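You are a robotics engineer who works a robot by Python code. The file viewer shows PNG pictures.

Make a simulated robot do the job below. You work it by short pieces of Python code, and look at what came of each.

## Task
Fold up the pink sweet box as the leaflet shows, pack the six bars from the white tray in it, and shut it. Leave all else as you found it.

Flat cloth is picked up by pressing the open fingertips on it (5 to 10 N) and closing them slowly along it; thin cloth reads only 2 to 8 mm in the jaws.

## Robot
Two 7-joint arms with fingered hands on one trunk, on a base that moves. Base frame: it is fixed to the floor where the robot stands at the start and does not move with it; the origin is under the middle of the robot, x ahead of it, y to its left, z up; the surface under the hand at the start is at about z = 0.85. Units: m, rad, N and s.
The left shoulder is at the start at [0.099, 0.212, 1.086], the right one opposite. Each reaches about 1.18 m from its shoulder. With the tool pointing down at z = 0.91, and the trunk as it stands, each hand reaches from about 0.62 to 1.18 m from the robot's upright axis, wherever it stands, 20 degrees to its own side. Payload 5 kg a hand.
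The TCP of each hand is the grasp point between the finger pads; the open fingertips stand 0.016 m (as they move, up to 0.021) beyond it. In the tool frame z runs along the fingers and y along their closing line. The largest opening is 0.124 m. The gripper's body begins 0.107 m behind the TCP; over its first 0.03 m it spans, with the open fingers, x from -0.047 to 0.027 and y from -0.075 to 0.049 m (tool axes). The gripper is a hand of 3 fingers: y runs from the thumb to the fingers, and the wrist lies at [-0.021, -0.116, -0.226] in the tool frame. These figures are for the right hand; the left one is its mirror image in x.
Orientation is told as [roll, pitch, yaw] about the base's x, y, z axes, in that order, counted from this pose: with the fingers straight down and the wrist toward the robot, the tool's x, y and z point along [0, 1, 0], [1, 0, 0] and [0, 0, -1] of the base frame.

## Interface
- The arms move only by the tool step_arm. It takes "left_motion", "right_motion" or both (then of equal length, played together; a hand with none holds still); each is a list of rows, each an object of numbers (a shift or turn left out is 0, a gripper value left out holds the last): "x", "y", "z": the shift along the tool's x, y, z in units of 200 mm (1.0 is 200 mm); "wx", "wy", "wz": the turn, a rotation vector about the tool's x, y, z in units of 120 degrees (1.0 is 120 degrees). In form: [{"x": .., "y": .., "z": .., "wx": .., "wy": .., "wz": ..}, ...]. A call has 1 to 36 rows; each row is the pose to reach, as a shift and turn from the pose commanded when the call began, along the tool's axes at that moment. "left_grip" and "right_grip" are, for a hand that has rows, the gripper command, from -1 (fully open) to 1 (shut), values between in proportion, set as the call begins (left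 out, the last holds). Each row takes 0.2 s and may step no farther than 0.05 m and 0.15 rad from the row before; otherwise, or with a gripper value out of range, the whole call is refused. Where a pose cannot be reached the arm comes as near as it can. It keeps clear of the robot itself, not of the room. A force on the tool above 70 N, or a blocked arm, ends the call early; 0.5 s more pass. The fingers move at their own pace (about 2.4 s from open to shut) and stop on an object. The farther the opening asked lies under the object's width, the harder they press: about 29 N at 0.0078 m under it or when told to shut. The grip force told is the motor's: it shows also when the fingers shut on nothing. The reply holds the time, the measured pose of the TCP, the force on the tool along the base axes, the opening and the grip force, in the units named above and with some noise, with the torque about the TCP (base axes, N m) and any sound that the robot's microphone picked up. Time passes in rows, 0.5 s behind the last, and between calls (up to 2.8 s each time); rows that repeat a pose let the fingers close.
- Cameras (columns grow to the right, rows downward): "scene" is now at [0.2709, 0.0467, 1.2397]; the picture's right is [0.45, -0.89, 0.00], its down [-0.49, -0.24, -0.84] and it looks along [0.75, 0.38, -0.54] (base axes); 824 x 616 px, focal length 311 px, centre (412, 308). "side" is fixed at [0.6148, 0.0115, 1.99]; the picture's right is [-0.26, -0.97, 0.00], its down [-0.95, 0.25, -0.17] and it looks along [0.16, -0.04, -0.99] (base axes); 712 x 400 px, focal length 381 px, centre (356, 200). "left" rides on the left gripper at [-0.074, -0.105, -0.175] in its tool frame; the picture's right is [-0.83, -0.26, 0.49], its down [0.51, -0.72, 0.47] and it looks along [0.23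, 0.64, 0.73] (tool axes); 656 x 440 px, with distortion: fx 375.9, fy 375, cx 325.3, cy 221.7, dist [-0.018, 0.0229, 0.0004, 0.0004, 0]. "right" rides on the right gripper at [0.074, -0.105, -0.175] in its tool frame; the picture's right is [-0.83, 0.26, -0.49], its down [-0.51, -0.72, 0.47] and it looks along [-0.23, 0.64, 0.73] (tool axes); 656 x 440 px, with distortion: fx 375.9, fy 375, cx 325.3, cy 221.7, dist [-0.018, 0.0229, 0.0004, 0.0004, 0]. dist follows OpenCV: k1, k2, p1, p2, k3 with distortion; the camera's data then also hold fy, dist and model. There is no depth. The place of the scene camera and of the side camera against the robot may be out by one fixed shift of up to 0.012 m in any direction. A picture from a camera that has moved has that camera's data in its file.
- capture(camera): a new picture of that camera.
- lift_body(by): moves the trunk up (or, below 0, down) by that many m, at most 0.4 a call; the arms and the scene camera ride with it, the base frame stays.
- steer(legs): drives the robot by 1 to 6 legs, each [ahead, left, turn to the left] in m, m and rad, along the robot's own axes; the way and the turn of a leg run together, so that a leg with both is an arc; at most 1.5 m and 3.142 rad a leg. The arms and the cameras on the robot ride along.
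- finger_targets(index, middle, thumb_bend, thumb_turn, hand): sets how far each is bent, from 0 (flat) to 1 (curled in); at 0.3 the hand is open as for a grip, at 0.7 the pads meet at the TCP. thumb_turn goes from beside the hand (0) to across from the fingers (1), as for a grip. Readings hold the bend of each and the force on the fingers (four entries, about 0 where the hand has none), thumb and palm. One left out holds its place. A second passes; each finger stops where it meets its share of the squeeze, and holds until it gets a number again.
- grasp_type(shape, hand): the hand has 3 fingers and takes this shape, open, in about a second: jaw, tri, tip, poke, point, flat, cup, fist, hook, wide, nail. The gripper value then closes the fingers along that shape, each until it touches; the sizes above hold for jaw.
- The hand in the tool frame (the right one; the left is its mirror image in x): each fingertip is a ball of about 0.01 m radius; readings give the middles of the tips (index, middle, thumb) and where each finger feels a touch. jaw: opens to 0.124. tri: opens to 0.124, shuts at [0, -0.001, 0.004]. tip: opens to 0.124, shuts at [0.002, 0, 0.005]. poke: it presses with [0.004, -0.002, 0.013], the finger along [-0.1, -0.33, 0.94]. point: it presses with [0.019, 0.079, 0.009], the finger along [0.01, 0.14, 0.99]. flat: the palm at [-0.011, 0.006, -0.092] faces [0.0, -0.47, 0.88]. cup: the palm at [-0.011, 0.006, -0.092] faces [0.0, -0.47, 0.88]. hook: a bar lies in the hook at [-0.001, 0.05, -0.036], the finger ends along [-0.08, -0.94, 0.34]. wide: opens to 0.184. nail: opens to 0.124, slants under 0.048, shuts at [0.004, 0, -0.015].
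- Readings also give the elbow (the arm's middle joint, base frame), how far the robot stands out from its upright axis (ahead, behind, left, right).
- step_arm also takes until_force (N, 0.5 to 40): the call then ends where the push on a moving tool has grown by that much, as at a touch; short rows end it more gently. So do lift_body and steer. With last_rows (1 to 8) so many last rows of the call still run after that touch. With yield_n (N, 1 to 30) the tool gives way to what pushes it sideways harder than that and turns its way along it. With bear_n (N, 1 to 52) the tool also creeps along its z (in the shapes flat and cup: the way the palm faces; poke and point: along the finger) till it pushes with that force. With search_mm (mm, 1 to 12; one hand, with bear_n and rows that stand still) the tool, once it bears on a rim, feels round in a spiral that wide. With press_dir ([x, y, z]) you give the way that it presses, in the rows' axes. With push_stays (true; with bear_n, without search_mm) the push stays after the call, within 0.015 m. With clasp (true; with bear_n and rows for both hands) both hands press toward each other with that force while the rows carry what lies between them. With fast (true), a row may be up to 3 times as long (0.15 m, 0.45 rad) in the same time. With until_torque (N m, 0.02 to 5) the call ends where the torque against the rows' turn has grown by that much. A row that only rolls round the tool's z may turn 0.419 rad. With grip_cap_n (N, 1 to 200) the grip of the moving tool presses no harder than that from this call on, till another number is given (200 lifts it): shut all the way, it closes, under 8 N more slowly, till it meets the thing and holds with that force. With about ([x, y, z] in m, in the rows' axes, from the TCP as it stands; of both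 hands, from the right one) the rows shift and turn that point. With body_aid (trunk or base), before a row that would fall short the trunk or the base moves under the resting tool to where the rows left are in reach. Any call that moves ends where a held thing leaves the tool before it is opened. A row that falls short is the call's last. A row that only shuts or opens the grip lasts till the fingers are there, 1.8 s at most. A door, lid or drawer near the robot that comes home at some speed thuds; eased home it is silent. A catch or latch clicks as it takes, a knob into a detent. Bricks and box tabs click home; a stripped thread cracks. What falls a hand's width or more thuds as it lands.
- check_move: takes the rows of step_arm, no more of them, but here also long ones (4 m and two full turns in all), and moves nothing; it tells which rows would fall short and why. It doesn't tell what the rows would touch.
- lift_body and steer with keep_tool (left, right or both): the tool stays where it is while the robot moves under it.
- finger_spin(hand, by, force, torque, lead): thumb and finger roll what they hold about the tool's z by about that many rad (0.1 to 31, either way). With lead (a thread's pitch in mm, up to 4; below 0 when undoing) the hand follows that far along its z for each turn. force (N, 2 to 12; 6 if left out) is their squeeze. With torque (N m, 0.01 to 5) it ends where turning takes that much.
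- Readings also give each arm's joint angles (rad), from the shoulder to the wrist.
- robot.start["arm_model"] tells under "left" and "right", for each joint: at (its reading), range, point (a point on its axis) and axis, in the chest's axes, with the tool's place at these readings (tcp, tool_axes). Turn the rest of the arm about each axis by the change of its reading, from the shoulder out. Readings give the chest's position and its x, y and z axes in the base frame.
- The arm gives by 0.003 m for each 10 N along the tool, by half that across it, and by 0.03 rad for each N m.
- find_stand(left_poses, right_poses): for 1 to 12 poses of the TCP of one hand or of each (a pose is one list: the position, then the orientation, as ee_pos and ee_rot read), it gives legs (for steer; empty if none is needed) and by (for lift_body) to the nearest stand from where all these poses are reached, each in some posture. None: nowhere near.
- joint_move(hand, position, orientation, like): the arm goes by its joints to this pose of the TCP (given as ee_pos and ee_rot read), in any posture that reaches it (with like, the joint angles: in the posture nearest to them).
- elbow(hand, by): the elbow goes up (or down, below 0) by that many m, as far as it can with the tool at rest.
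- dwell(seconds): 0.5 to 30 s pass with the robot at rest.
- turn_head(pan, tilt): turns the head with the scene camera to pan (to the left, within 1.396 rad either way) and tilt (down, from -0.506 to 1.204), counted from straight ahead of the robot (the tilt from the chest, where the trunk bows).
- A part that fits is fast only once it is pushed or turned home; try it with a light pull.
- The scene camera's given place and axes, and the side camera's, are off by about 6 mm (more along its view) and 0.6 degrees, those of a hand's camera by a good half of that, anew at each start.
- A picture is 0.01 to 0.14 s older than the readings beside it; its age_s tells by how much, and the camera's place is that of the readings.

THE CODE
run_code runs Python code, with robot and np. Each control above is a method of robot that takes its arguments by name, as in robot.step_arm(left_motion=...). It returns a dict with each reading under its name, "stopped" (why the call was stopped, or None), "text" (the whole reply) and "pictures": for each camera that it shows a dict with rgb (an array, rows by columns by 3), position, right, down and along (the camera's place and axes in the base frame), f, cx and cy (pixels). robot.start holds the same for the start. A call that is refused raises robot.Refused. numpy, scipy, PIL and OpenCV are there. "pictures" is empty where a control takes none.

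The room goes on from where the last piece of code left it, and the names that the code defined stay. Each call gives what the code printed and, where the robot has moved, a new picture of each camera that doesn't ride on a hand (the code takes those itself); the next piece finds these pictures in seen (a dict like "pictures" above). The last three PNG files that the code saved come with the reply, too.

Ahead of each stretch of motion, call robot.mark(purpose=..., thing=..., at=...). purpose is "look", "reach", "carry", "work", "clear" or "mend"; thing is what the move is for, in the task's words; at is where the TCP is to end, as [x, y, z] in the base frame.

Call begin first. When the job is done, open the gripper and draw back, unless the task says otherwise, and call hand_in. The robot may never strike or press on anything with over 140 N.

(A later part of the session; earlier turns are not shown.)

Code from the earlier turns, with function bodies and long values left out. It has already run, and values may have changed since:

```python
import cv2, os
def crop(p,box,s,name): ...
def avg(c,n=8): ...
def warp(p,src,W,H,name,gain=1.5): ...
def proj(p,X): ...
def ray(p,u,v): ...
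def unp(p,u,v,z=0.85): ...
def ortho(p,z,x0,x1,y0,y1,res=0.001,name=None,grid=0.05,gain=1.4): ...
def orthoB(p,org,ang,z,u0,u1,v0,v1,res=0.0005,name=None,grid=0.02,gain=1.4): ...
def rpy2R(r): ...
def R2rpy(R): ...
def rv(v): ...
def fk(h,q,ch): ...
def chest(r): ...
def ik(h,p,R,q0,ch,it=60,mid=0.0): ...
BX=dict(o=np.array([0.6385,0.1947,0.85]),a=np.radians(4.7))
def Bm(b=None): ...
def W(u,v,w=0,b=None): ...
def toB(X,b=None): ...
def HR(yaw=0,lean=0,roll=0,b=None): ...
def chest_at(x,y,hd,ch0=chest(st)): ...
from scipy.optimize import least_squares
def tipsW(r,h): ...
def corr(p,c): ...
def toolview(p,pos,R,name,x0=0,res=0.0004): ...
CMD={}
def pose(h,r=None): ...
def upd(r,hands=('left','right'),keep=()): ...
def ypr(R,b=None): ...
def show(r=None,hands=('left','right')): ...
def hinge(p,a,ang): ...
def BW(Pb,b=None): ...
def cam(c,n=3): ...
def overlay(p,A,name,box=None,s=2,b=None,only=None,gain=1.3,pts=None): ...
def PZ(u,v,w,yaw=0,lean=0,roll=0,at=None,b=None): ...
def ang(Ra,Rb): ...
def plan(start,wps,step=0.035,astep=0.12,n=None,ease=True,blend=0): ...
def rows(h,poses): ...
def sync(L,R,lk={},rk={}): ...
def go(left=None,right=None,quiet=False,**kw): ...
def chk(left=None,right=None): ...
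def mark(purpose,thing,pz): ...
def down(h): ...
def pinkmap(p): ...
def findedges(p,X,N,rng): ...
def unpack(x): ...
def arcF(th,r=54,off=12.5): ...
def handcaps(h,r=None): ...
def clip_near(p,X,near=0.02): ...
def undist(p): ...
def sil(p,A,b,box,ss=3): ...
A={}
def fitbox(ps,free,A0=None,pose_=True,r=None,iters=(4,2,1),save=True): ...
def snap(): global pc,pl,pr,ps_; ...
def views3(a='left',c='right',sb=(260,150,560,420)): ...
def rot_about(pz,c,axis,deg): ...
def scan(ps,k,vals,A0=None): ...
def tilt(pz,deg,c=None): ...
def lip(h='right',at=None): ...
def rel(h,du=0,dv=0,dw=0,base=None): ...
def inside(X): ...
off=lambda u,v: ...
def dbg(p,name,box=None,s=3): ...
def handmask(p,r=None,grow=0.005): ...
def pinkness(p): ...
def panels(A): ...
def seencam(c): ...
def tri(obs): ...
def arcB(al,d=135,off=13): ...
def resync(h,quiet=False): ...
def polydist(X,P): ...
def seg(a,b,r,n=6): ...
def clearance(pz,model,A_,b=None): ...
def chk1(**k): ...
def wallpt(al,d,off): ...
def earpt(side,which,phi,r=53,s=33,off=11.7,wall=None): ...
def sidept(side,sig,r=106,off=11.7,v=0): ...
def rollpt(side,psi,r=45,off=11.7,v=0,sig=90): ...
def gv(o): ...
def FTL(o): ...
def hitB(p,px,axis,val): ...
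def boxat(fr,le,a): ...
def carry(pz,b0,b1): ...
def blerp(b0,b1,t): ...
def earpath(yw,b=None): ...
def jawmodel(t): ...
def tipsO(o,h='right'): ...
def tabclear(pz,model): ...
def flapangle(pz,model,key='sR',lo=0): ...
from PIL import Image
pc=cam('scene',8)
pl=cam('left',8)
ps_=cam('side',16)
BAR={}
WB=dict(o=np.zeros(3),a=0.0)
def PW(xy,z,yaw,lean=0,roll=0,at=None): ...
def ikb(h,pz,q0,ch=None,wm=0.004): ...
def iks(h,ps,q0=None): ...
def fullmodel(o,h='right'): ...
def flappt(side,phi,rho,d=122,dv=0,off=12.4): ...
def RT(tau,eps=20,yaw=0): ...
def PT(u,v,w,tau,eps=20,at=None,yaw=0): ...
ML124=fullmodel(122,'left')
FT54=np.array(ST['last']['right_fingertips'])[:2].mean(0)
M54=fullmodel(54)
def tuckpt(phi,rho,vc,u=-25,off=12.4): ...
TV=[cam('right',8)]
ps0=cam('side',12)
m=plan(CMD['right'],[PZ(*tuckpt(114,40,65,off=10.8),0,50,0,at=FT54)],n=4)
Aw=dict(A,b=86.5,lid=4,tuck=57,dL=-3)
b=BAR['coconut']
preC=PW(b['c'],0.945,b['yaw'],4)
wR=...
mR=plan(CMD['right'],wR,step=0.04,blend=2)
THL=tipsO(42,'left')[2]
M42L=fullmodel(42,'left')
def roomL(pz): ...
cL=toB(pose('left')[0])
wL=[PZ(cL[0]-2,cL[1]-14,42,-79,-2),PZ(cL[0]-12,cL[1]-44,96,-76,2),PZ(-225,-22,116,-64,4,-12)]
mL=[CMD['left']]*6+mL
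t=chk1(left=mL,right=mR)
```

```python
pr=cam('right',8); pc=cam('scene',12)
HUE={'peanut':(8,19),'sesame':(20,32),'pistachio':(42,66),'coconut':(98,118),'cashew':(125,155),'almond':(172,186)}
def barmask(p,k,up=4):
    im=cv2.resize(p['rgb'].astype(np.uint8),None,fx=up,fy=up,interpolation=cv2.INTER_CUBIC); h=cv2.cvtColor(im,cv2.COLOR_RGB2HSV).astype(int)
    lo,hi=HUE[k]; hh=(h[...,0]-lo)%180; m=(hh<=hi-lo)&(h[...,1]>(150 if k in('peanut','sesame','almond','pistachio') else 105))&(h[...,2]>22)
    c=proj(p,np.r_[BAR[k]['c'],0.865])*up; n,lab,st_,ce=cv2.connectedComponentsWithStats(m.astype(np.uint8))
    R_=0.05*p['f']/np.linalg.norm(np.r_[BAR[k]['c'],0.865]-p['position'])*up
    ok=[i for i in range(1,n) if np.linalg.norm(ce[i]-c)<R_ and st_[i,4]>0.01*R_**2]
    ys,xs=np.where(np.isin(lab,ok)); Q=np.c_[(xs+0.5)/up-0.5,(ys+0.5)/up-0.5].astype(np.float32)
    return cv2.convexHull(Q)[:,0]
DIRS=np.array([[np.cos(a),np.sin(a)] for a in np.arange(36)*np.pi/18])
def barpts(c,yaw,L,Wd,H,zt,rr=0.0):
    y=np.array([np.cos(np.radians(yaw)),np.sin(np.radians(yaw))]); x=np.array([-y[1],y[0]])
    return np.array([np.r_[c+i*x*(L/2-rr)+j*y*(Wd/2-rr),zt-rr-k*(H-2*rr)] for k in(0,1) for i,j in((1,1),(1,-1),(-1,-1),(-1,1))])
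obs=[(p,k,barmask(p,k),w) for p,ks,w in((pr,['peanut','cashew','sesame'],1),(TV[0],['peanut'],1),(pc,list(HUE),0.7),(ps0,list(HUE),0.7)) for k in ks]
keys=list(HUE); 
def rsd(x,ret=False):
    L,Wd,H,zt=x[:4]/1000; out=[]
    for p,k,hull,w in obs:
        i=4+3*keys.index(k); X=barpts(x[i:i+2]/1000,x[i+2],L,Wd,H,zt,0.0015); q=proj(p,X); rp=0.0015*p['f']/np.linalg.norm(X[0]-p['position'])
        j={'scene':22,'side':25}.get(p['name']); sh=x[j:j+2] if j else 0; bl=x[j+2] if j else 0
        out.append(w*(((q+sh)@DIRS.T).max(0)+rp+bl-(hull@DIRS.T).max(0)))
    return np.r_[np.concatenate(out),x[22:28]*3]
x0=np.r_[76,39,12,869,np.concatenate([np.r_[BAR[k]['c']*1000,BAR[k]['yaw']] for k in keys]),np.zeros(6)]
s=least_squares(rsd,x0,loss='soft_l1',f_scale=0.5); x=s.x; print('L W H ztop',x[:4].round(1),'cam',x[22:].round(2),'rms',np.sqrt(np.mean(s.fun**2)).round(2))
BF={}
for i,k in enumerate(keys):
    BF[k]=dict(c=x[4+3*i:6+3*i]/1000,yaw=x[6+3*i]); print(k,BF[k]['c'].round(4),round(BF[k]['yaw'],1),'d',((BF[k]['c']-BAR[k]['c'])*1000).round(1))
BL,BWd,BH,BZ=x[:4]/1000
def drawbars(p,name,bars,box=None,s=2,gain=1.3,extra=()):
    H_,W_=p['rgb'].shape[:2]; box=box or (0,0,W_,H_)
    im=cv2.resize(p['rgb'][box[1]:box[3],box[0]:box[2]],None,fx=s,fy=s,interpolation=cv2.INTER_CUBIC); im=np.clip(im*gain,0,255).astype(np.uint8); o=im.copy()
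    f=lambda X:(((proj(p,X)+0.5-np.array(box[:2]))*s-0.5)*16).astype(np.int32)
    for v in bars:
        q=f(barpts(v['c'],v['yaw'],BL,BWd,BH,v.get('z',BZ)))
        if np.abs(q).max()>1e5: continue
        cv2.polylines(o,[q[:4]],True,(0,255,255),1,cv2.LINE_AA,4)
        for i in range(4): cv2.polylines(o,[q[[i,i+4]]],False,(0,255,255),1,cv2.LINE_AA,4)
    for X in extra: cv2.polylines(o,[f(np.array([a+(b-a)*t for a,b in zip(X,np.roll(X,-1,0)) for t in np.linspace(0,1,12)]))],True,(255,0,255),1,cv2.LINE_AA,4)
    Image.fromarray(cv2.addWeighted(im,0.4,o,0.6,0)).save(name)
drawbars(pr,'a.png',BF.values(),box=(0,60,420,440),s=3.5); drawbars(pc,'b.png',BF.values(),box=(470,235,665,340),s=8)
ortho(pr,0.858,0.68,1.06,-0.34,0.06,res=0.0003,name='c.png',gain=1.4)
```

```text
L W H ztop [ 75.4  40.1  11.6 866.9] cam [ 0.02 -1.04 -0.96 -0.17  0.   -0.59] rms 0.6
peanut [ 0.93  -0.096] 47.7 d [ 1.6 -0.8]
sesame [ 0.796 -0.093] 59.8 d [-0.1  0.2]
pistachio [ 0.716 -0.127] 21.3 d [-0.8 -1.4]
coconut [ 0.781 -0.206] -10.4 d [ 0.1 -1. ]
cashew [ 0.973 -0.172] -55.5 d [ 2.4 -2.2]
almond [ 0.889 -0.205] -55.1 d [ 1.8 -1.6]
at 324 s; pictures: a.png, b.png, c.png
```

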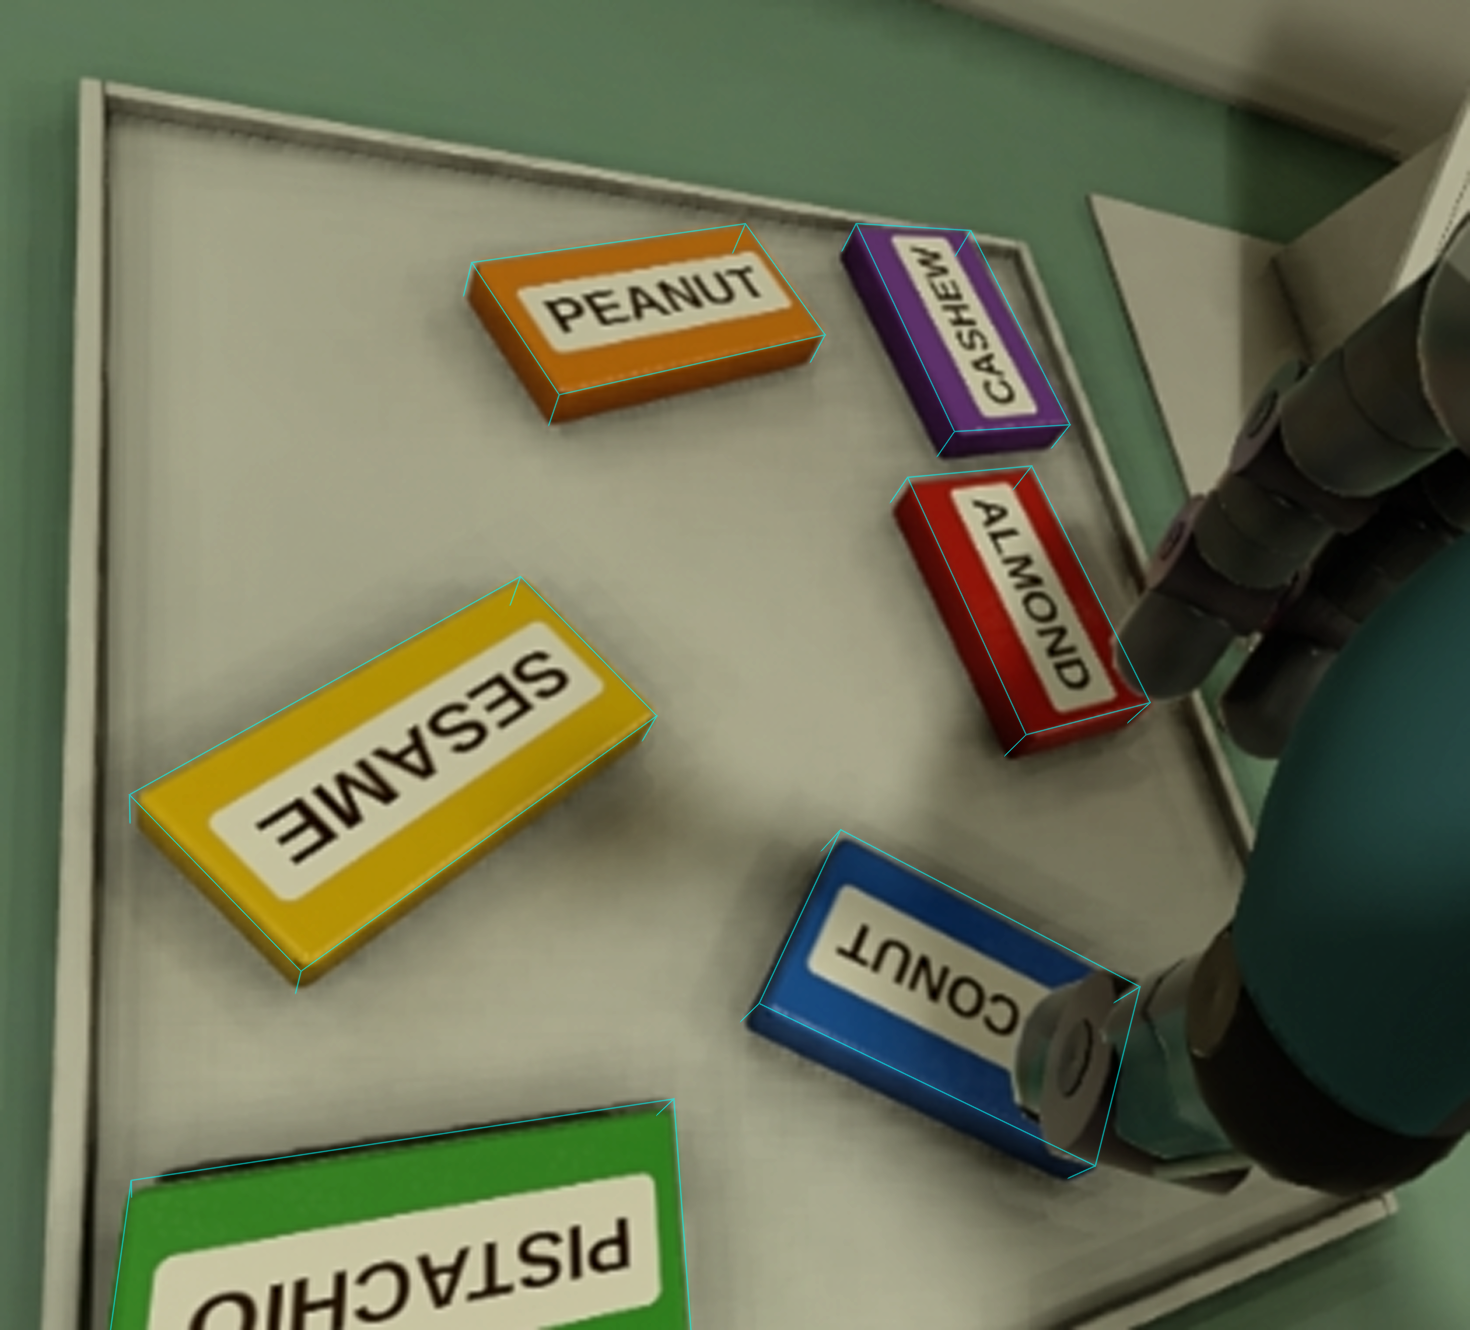

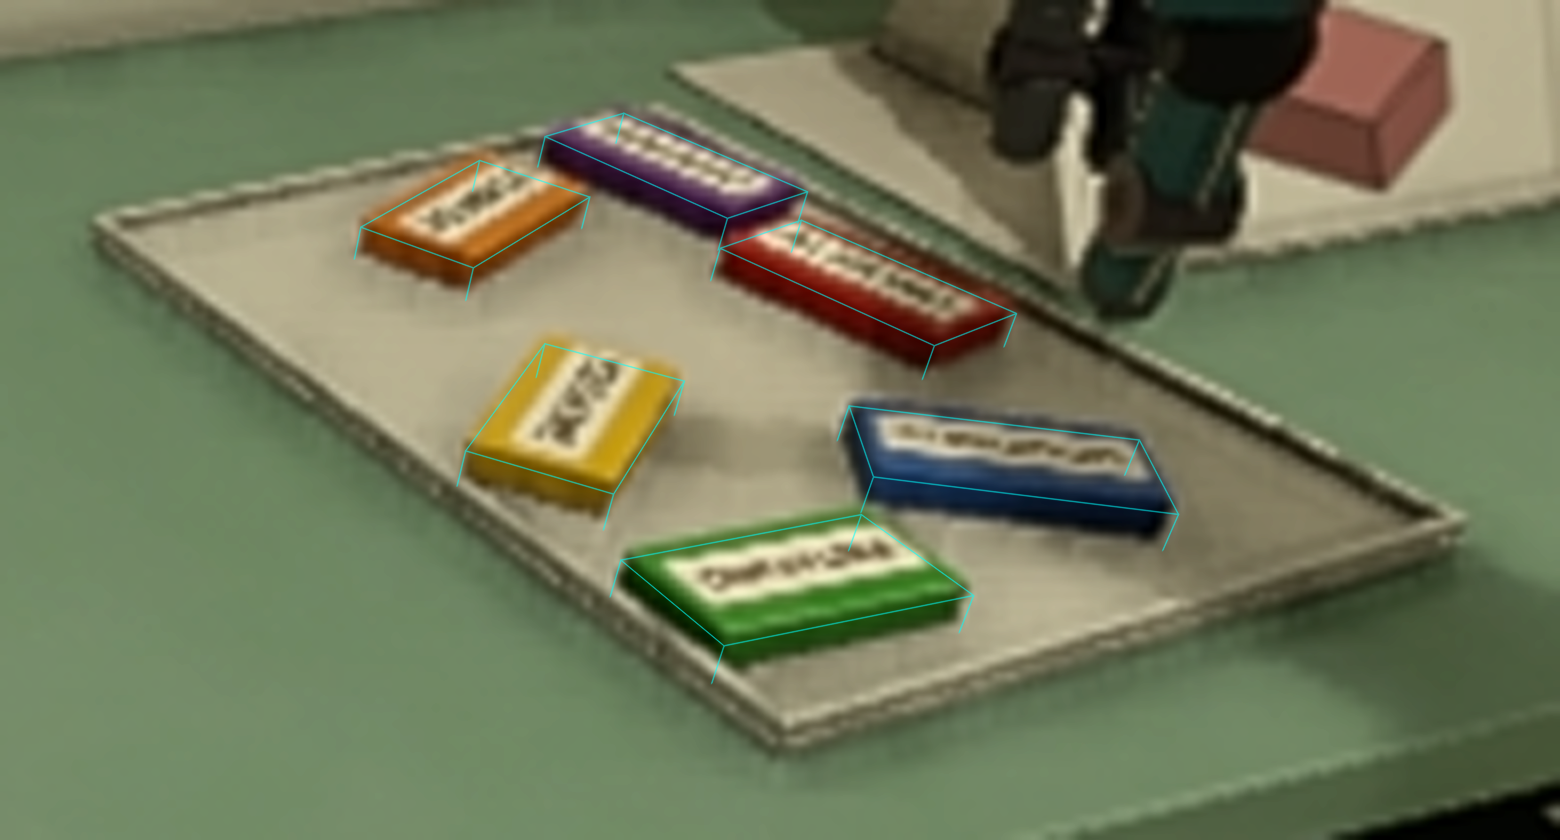

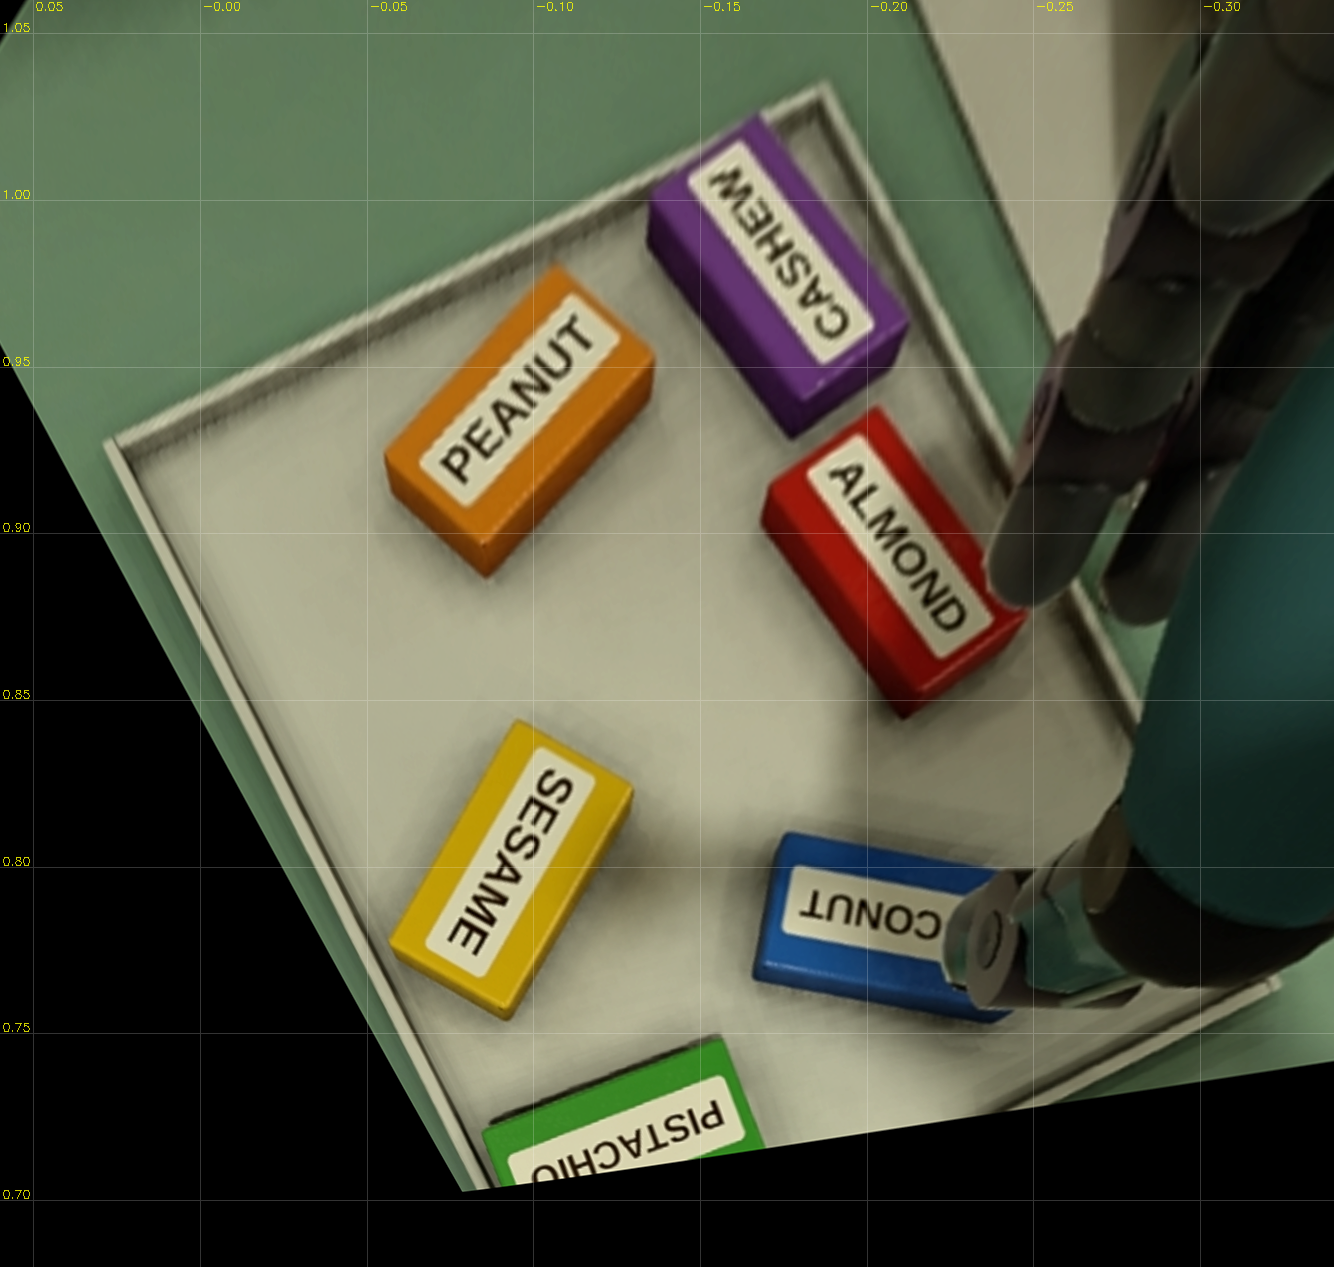

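```python
resync('right')
def ydir(yaw): return np.array([np.cos(np.radians(yaw)),np.sin(np.radians(yaw))])
def xdir(yaw): y=ydir(yaw); return np.array([-y[1],y[0]])
b=BF['coconut']; b['c']=b['c']-0.001*ydir(b['yaw']); c=b['c']+0.002*xdir(b['yaw'])
m=plan(CMD['right'],[PW(c,0.905,b['yaw'],1),PW(c,0.877,b['yaw'],0.5)],step=0.02)
t=chk1(right=m); print(len(m),t)
if 'every row' in t:
    mark('reach','coconut bar',PW(c,0.871,b['yaw']))
    r=go(right=m,quiet=True); print(r['right_ee_pos'],r['right_force'])
    m=plan(CMD['right'],[PW(c,0.866,b['yaw'],0.5)],step=0.003,ease=False)
    r=go(right=m,until_force=2.5); print(r['right_ee_pos'])
    pr=cam('right'); drawbars(pr,'a.png',[b],s=2)
```

```text
right cmd [470.9  51.1  91.9] [-18.6   5.2  -0.1] meas [471.2  52.4  92.4] [-18.5   4.6   0.2] res 0.0005
6 every row is in reach
[0.7801, -0.2031, 0.8759] [-0.3, -0.1, 0.2]
t 327.3 stopped: stopped in row 4 (right hand): the force on the tool changed by as much as was asked; the commanded pose now lies on the row's line, as far along as the tool got
right B [468.9  49.   17.3] ylr [-18.4  -0.3   0.2] F(B) [-0.  -0.3  0.1] open 0.0548 grip 0.0 wide q [ 1.84  1.01 -1.04  1.65  0.93 -1.36  0.82]
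    tipsB [[471.2, 85.8, 13.1], [495.5, 79.2, 12.0], [457.0, 12.6, 14.1]] ff [0.1, 0.0, 0.0, 0.0, 0.1, 0.0]
  > right joints allow a turn about the tool's z of: [2.618, -2.443]
  > stopped in row 4 (right hand): the force on the tool changed by as much as was asked; the commanded pose now lies on the row's line, as far along as the tool got
[0.7795, -0.2027, 0.8709]
at 327 s; pictures: scene, side, a.png
```

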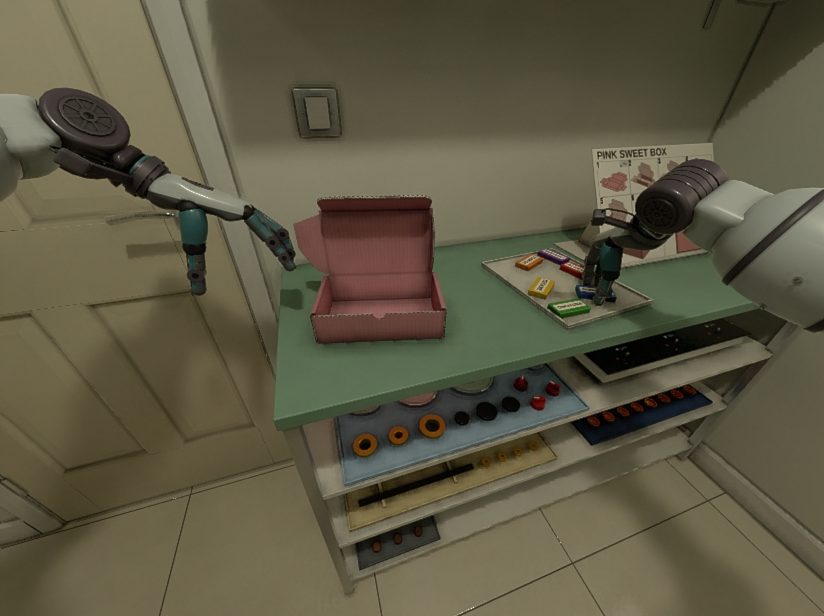

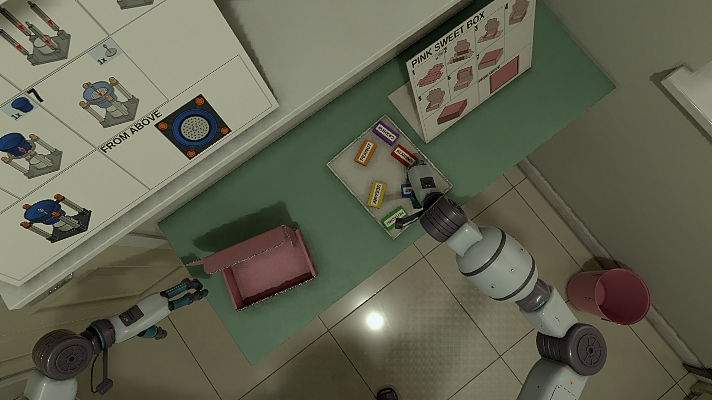

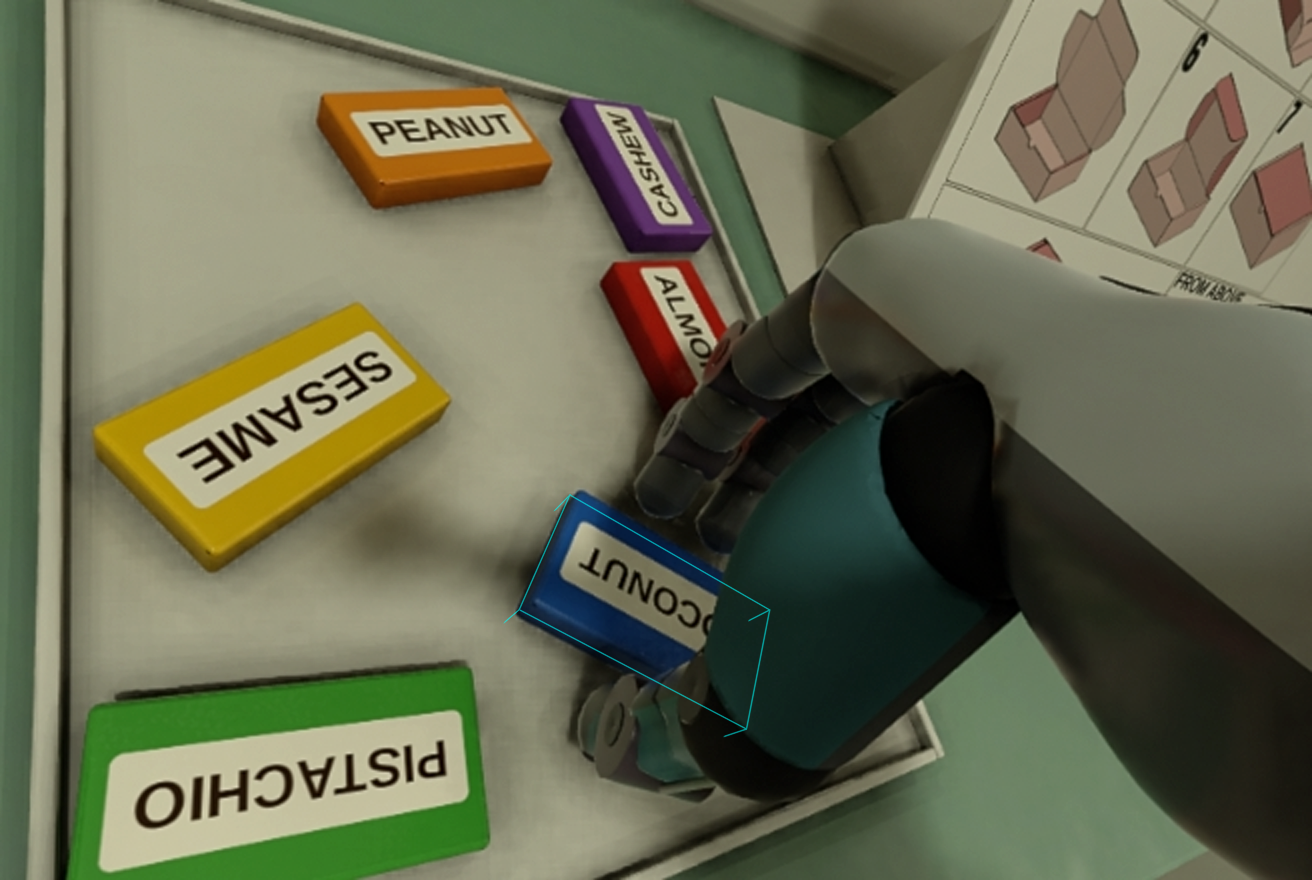

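```python
resync('right')
p0,R0c=CMD['right']; g=(np.r_[p0[:2],0.8698],HR(b['yaw'],0.7,0,WB))
mark('reach','coconut bar',g)
r=go(right=[g]*4,right_grip=1,grip_cap_n=12); print(r['right_ee_pos'],r['right_fingertips'])
pr=cam('right'); drawbars(pr,'a.png',[b],s=4,box=(200,200,450,440))
```

```text
right cmd [469.5  48.7  18.1] [-18.6  -0.   -0.1] meas [468.9  49.   17.3] [-18.4  -0.3   0.2] res 0.0007
t 328.6 stopped: None
right B [468.6  48.7  18.6] ylr [-18.2   0.3   0.5] F(B) [-1.1 -1.1  2. ] open 0.0341 grip 11.6 wide q [ 1.83  1.01 -1.03  1.66  0.92 -1.35  0.83]
    tipsB [[468.6, 75.0, 14.0], [491.5, 68.5, 13.7], [459.2, 19.7, 13.7]] ff [5.2, 2.2, 0.0, 0.0, 10.2, 0.0]
  > right_touch: [[0.0081, 0.0184, 0.0048], [-0.0163, 0.0173, 0.0049], [0.001, -0.0261, 0.0067]]
  > right joints allow a turn about the tool's z of: [2.618, -3.142]
[0.7792, -0.2024, 0.8722] [[0.0081, 0.025, 0.0048], [-0.0157, 0.0259, 0.0049], [-0.0002, -0.0305, 0.0048]]
at 329 s; pictures: scene, side, a.png
```

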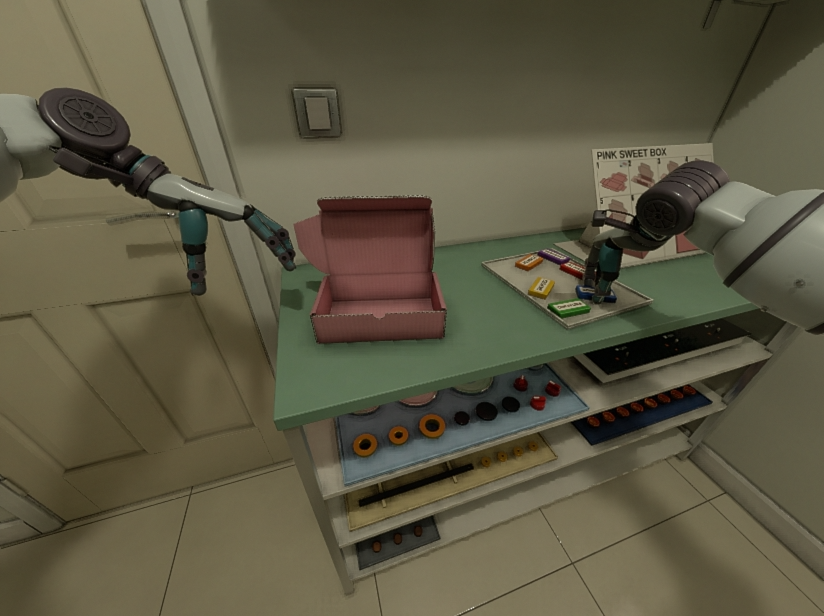

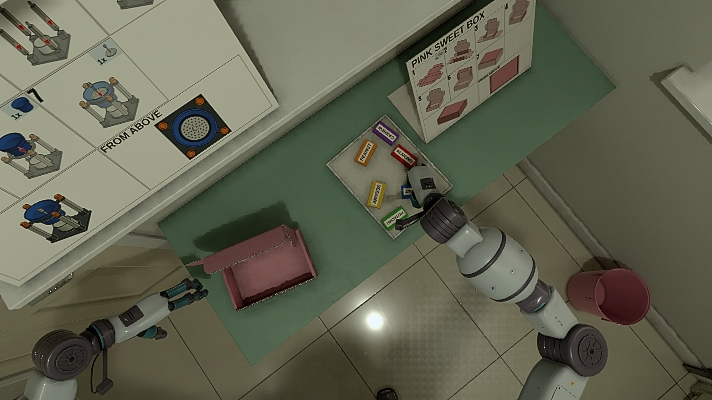

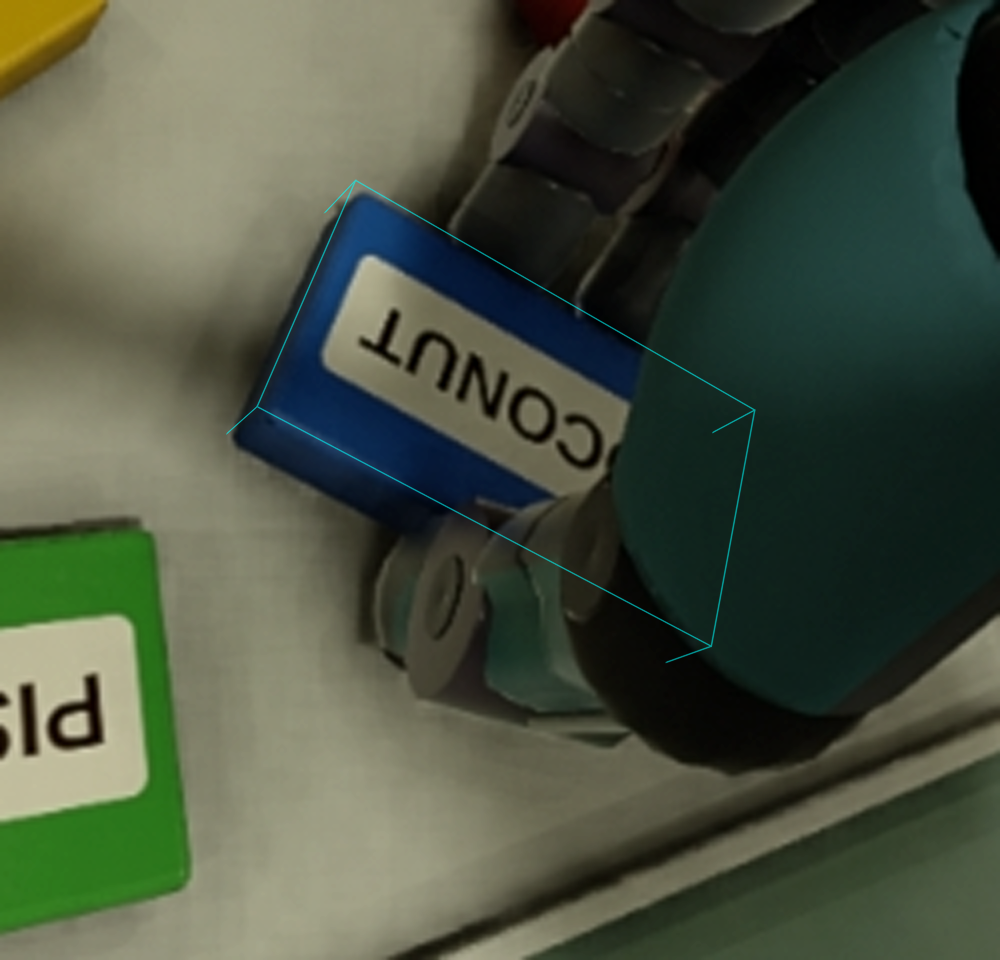

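```python
m=[(g[0]+[0,0,dz],g[1]) for dz in (0.004,0.010,0.018,0.026)]
mark('carry','coconut bar',m[-1])
r=go(right=m); print(r['right_ee_pos'],r['right_fingertips'])
p,R=pose('right'); pr=cam('right'); pc=cam('scene')
hb=dict(c=p[:2]+(R@[-0.003,-0.003,0])[:2],yaw=b['yaw'],z=p[2]-0.005)
drawbars(pr,'a.png',[hb],s=4,box=(200,200,450,440)); drawbars(pc,'b.png',[hb],box=(540,230,665,330),s=10)
```

```text
t 329.9 stopped: None
right B [470.3  48.5  42.6] ylr [-18.3   0.5   0.4] F(B) [ 0.8 -0.2 -0.7] open 0.0326 grip 11.5 wide q [ 1.86  1.01 -1.02  1.65  0.94 -1.38  0.81]
    tipsB [[469.7, 75.8, 38.3], [493.1, 67.4, 38.1], [460.8, 19.9, 38.2]] ff [7.5, 3.7, 0.0, 0.0, 11.3, 0.0]
  > right_touch: [[0.0091, 0.0177, 0.0053], [-0.0167, 0.0169, 0.0052], [-0.0002, -0.0216, 0.0046]]
  > right joints allow a turn about the tool's z of: [2.618, -2.443]
[0.7792, -0.2042, 0.8962] [[0.0092, 0.0257, 0.0046], [-0.0157, 0.0251, 0.0046], [0.0, -0.0301, 0.0042]]
at 330 s; pictures: scene, side, a.png, b.png
```

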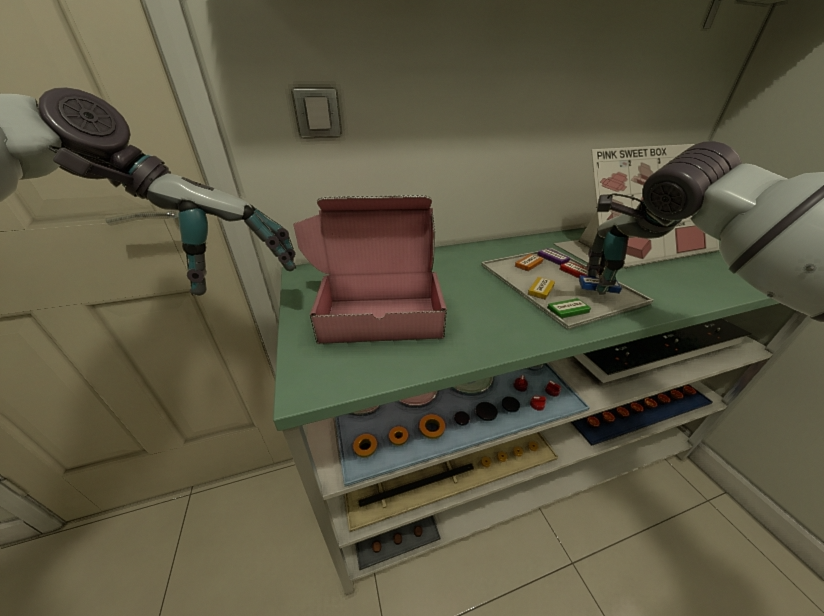

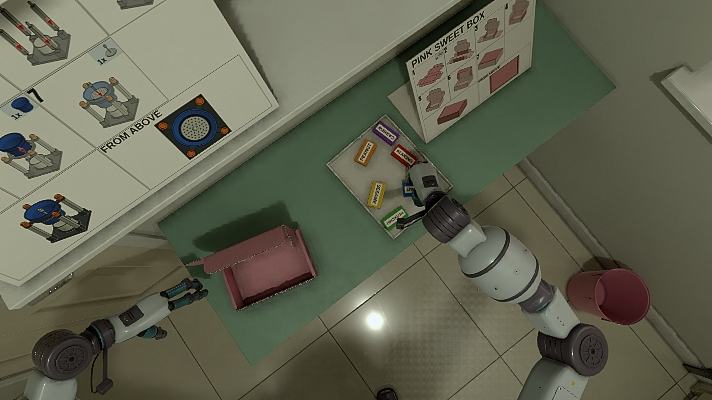

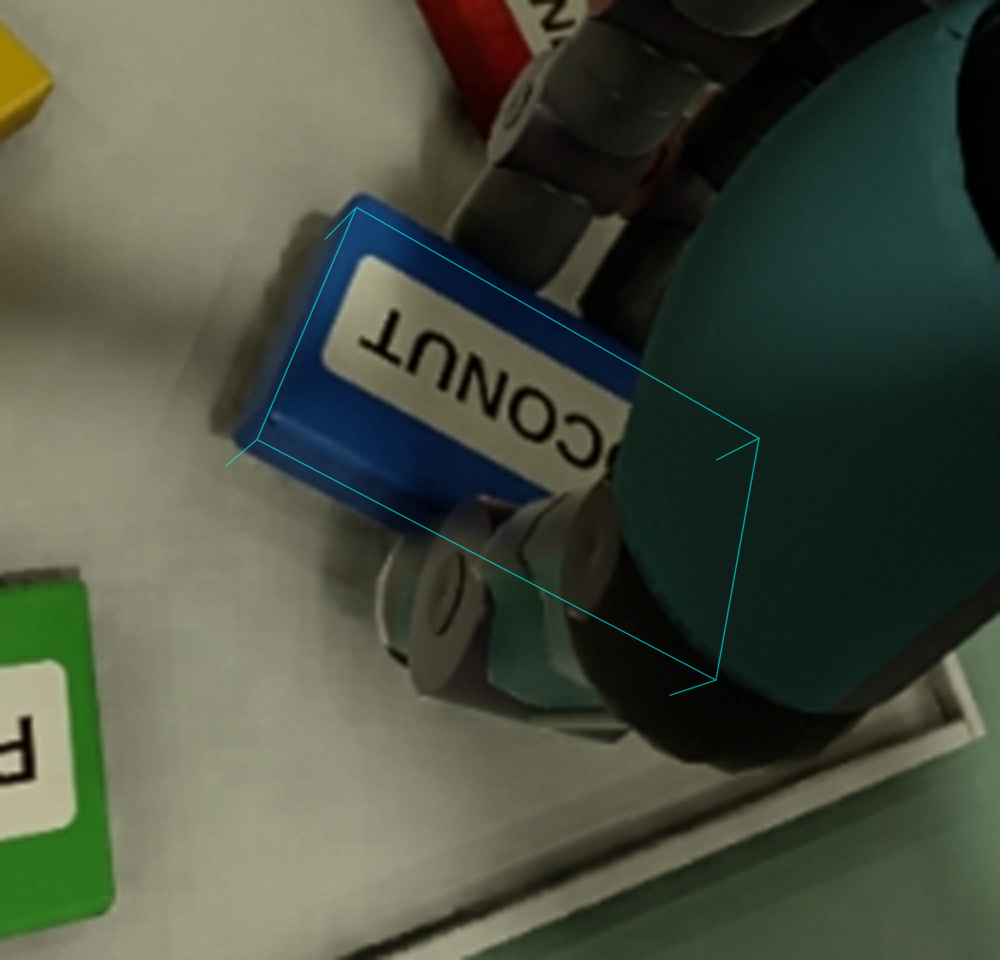

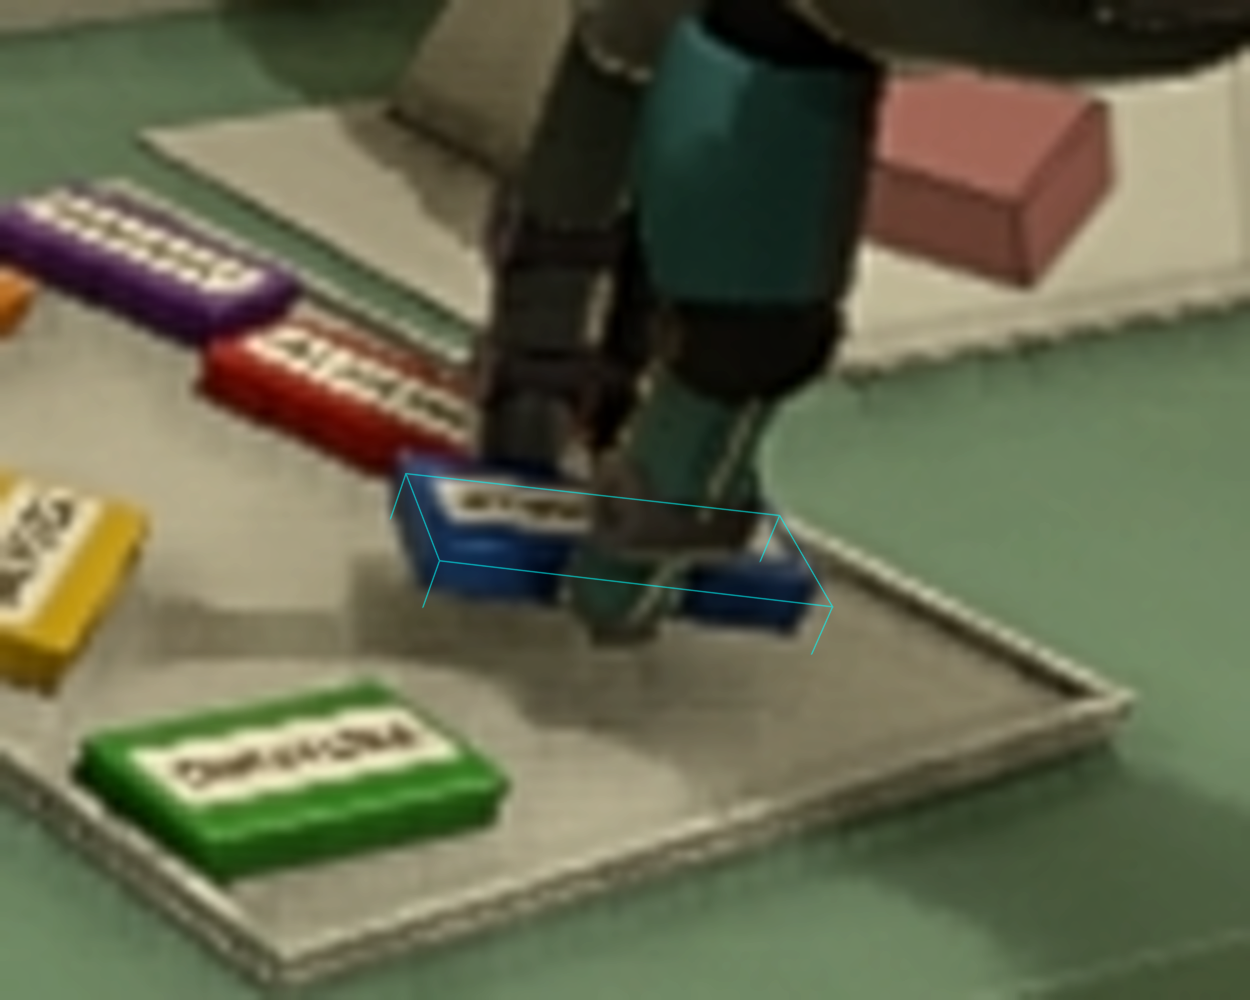

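```python
M36=fullmodel(36); M36['bar']=[(np.array([x_,y_,0.0095]),6.5) for x_ in np.linspace(-0.034,0.030,5) for y_ in(-0.016,0.012)]
M50=fullmodel(50)
def wayin(us,wend):
    if us<0: w_=[PZ(170,-64,97,-3,5),PZ(70,-60,97,0,5),PZ(us+14,-20,90,0,3),PZ(us,-7,70,0,1.5)]
    else: w_=[PZ(170,-68,97,-3,5),PZ(95,-62,96,0,5),PZ(us+6,-22,90,0,3),PZ(us,-7,70,0,1.5)]
    return w_+[PZ(us,-4,wend,0,0.7)]
def minclear(m,model,A_=None,skip=()):
    cl=[min(((v[0],k,v[1]) for k,v in clearance(pz,model,A_ or A).items() if v[1] not in skip),default=(99,'','')) for pz in m]
    return cl
A_nb={**A}
cR=toB(CMD['right'][0]); US=-43
m=plan(CMD['right'],[PZ(cR[0]-60,cR[1]-25,82,-15,2)]+wayin(US,23),step=0.04,blend=1)
cl=minclear(m,M36); print([(i,)+c_ for i,c_ in enumerate(cl) if c_[0]<14])
print([toB(p_[0]).round(0).tolist() for p_ in m[-9:]])
t=chk1(right=m); print(len(m),t)
if 'every row' in t and min(c_[0] for c_ in cl)>3:
    mark('carry','coconut bar',PZ(US,-4,15))
    r=go(right=m)
    if not r['stopped']:
        r=go(right=plan(CMD['right'],[PZ(US,-4,11,0,0.7)],step=0.003,ease=False),until_force=2.5)
    snap(); views3(sb=(250,150,600,380))
```

```text
[(11, 13.0, 'bar', 'sR'), (12, 13.5, 'th', 'f'), (13, 12.0, 'th', 'f'), (16, 13.0, 'th', 'f'), (17, 3.8, 'bar', 'base')]
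[[157.0, -61.0, 97.0], [119.0, -62.0, 97.0], [82.0, -58.0, 97.0], [46.0, -49.0, 95.0], [10.0, -36.0, 93.0], [-20.0, -22.0, 84.0], [-38.0, -10.0, 64.0], [-43.0, -5.0, 40.0], [-43.0, -4.0, 23.0]]
18 every row is in reach
t 334.1 stopped: None
right B [-40.9  -5.3  26.6] ylr [0.3 0.6 0.2] F(B) [ 1.1  0.6 -0.5] open 0.0323 grip 12.1 wide q [ 1.95  0.34 -1.23  1.79  0.75 -1.65  1.19]
    tipsB [[-50.2, 20.4, 22.3], [-25.3, 19.9, 22.2], [-40.7, -35.4, 22.1]] ff [7.7, 4.2, 0.0, 0.0, 11.8, 0.1]
  > right_touch: [[0.0095, 0.0179, 0.0054], [-0.0157, 0.017, 0.0047], [0.0004, -0.0221, 0.0042]]
  > right joints allow a turn about the tool's z of: [2.269, -3.84]
t 335.9 stopped: stopped in row 5 (right hand): the force on the tool changed by as much as was asked; the commanded pose now lies on the row's line, as far along as the tool got
right B [-42.3  -6.5  16.1] ylr [0.3 0.6 0.3] F(B) [-0.3 -0.1  0.7] open 0.0322 grip 12.0 wide q [ 1.93  0.34 -1.23  1.79  0.74 -1.64  1.19]
    tipsB [[-51.6, 19.2, 11.8], [-27.1, 18.1, 11.9], [-41.4, -37.0, 11.7]] ff [7.5, 4.6, 0.1, 0.0, 12.8, 0.1]
  > right_touch: [[0.0093, 0.0182, 0.0053], [-0.0142, 0.0183, 0.0052], [-0.0004, -0.0237, 0.0047]]
  > right joints allow a turn about the tool's z of: [1.571, -3.84]
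  > stopped in row 5 (right hand): the force on the tool changed by as much as was asked; the commanded pose now lies on the row's line, as far along as the tool got
at 336 s; pictures: scene, side, a.png, c.png, b.png
```

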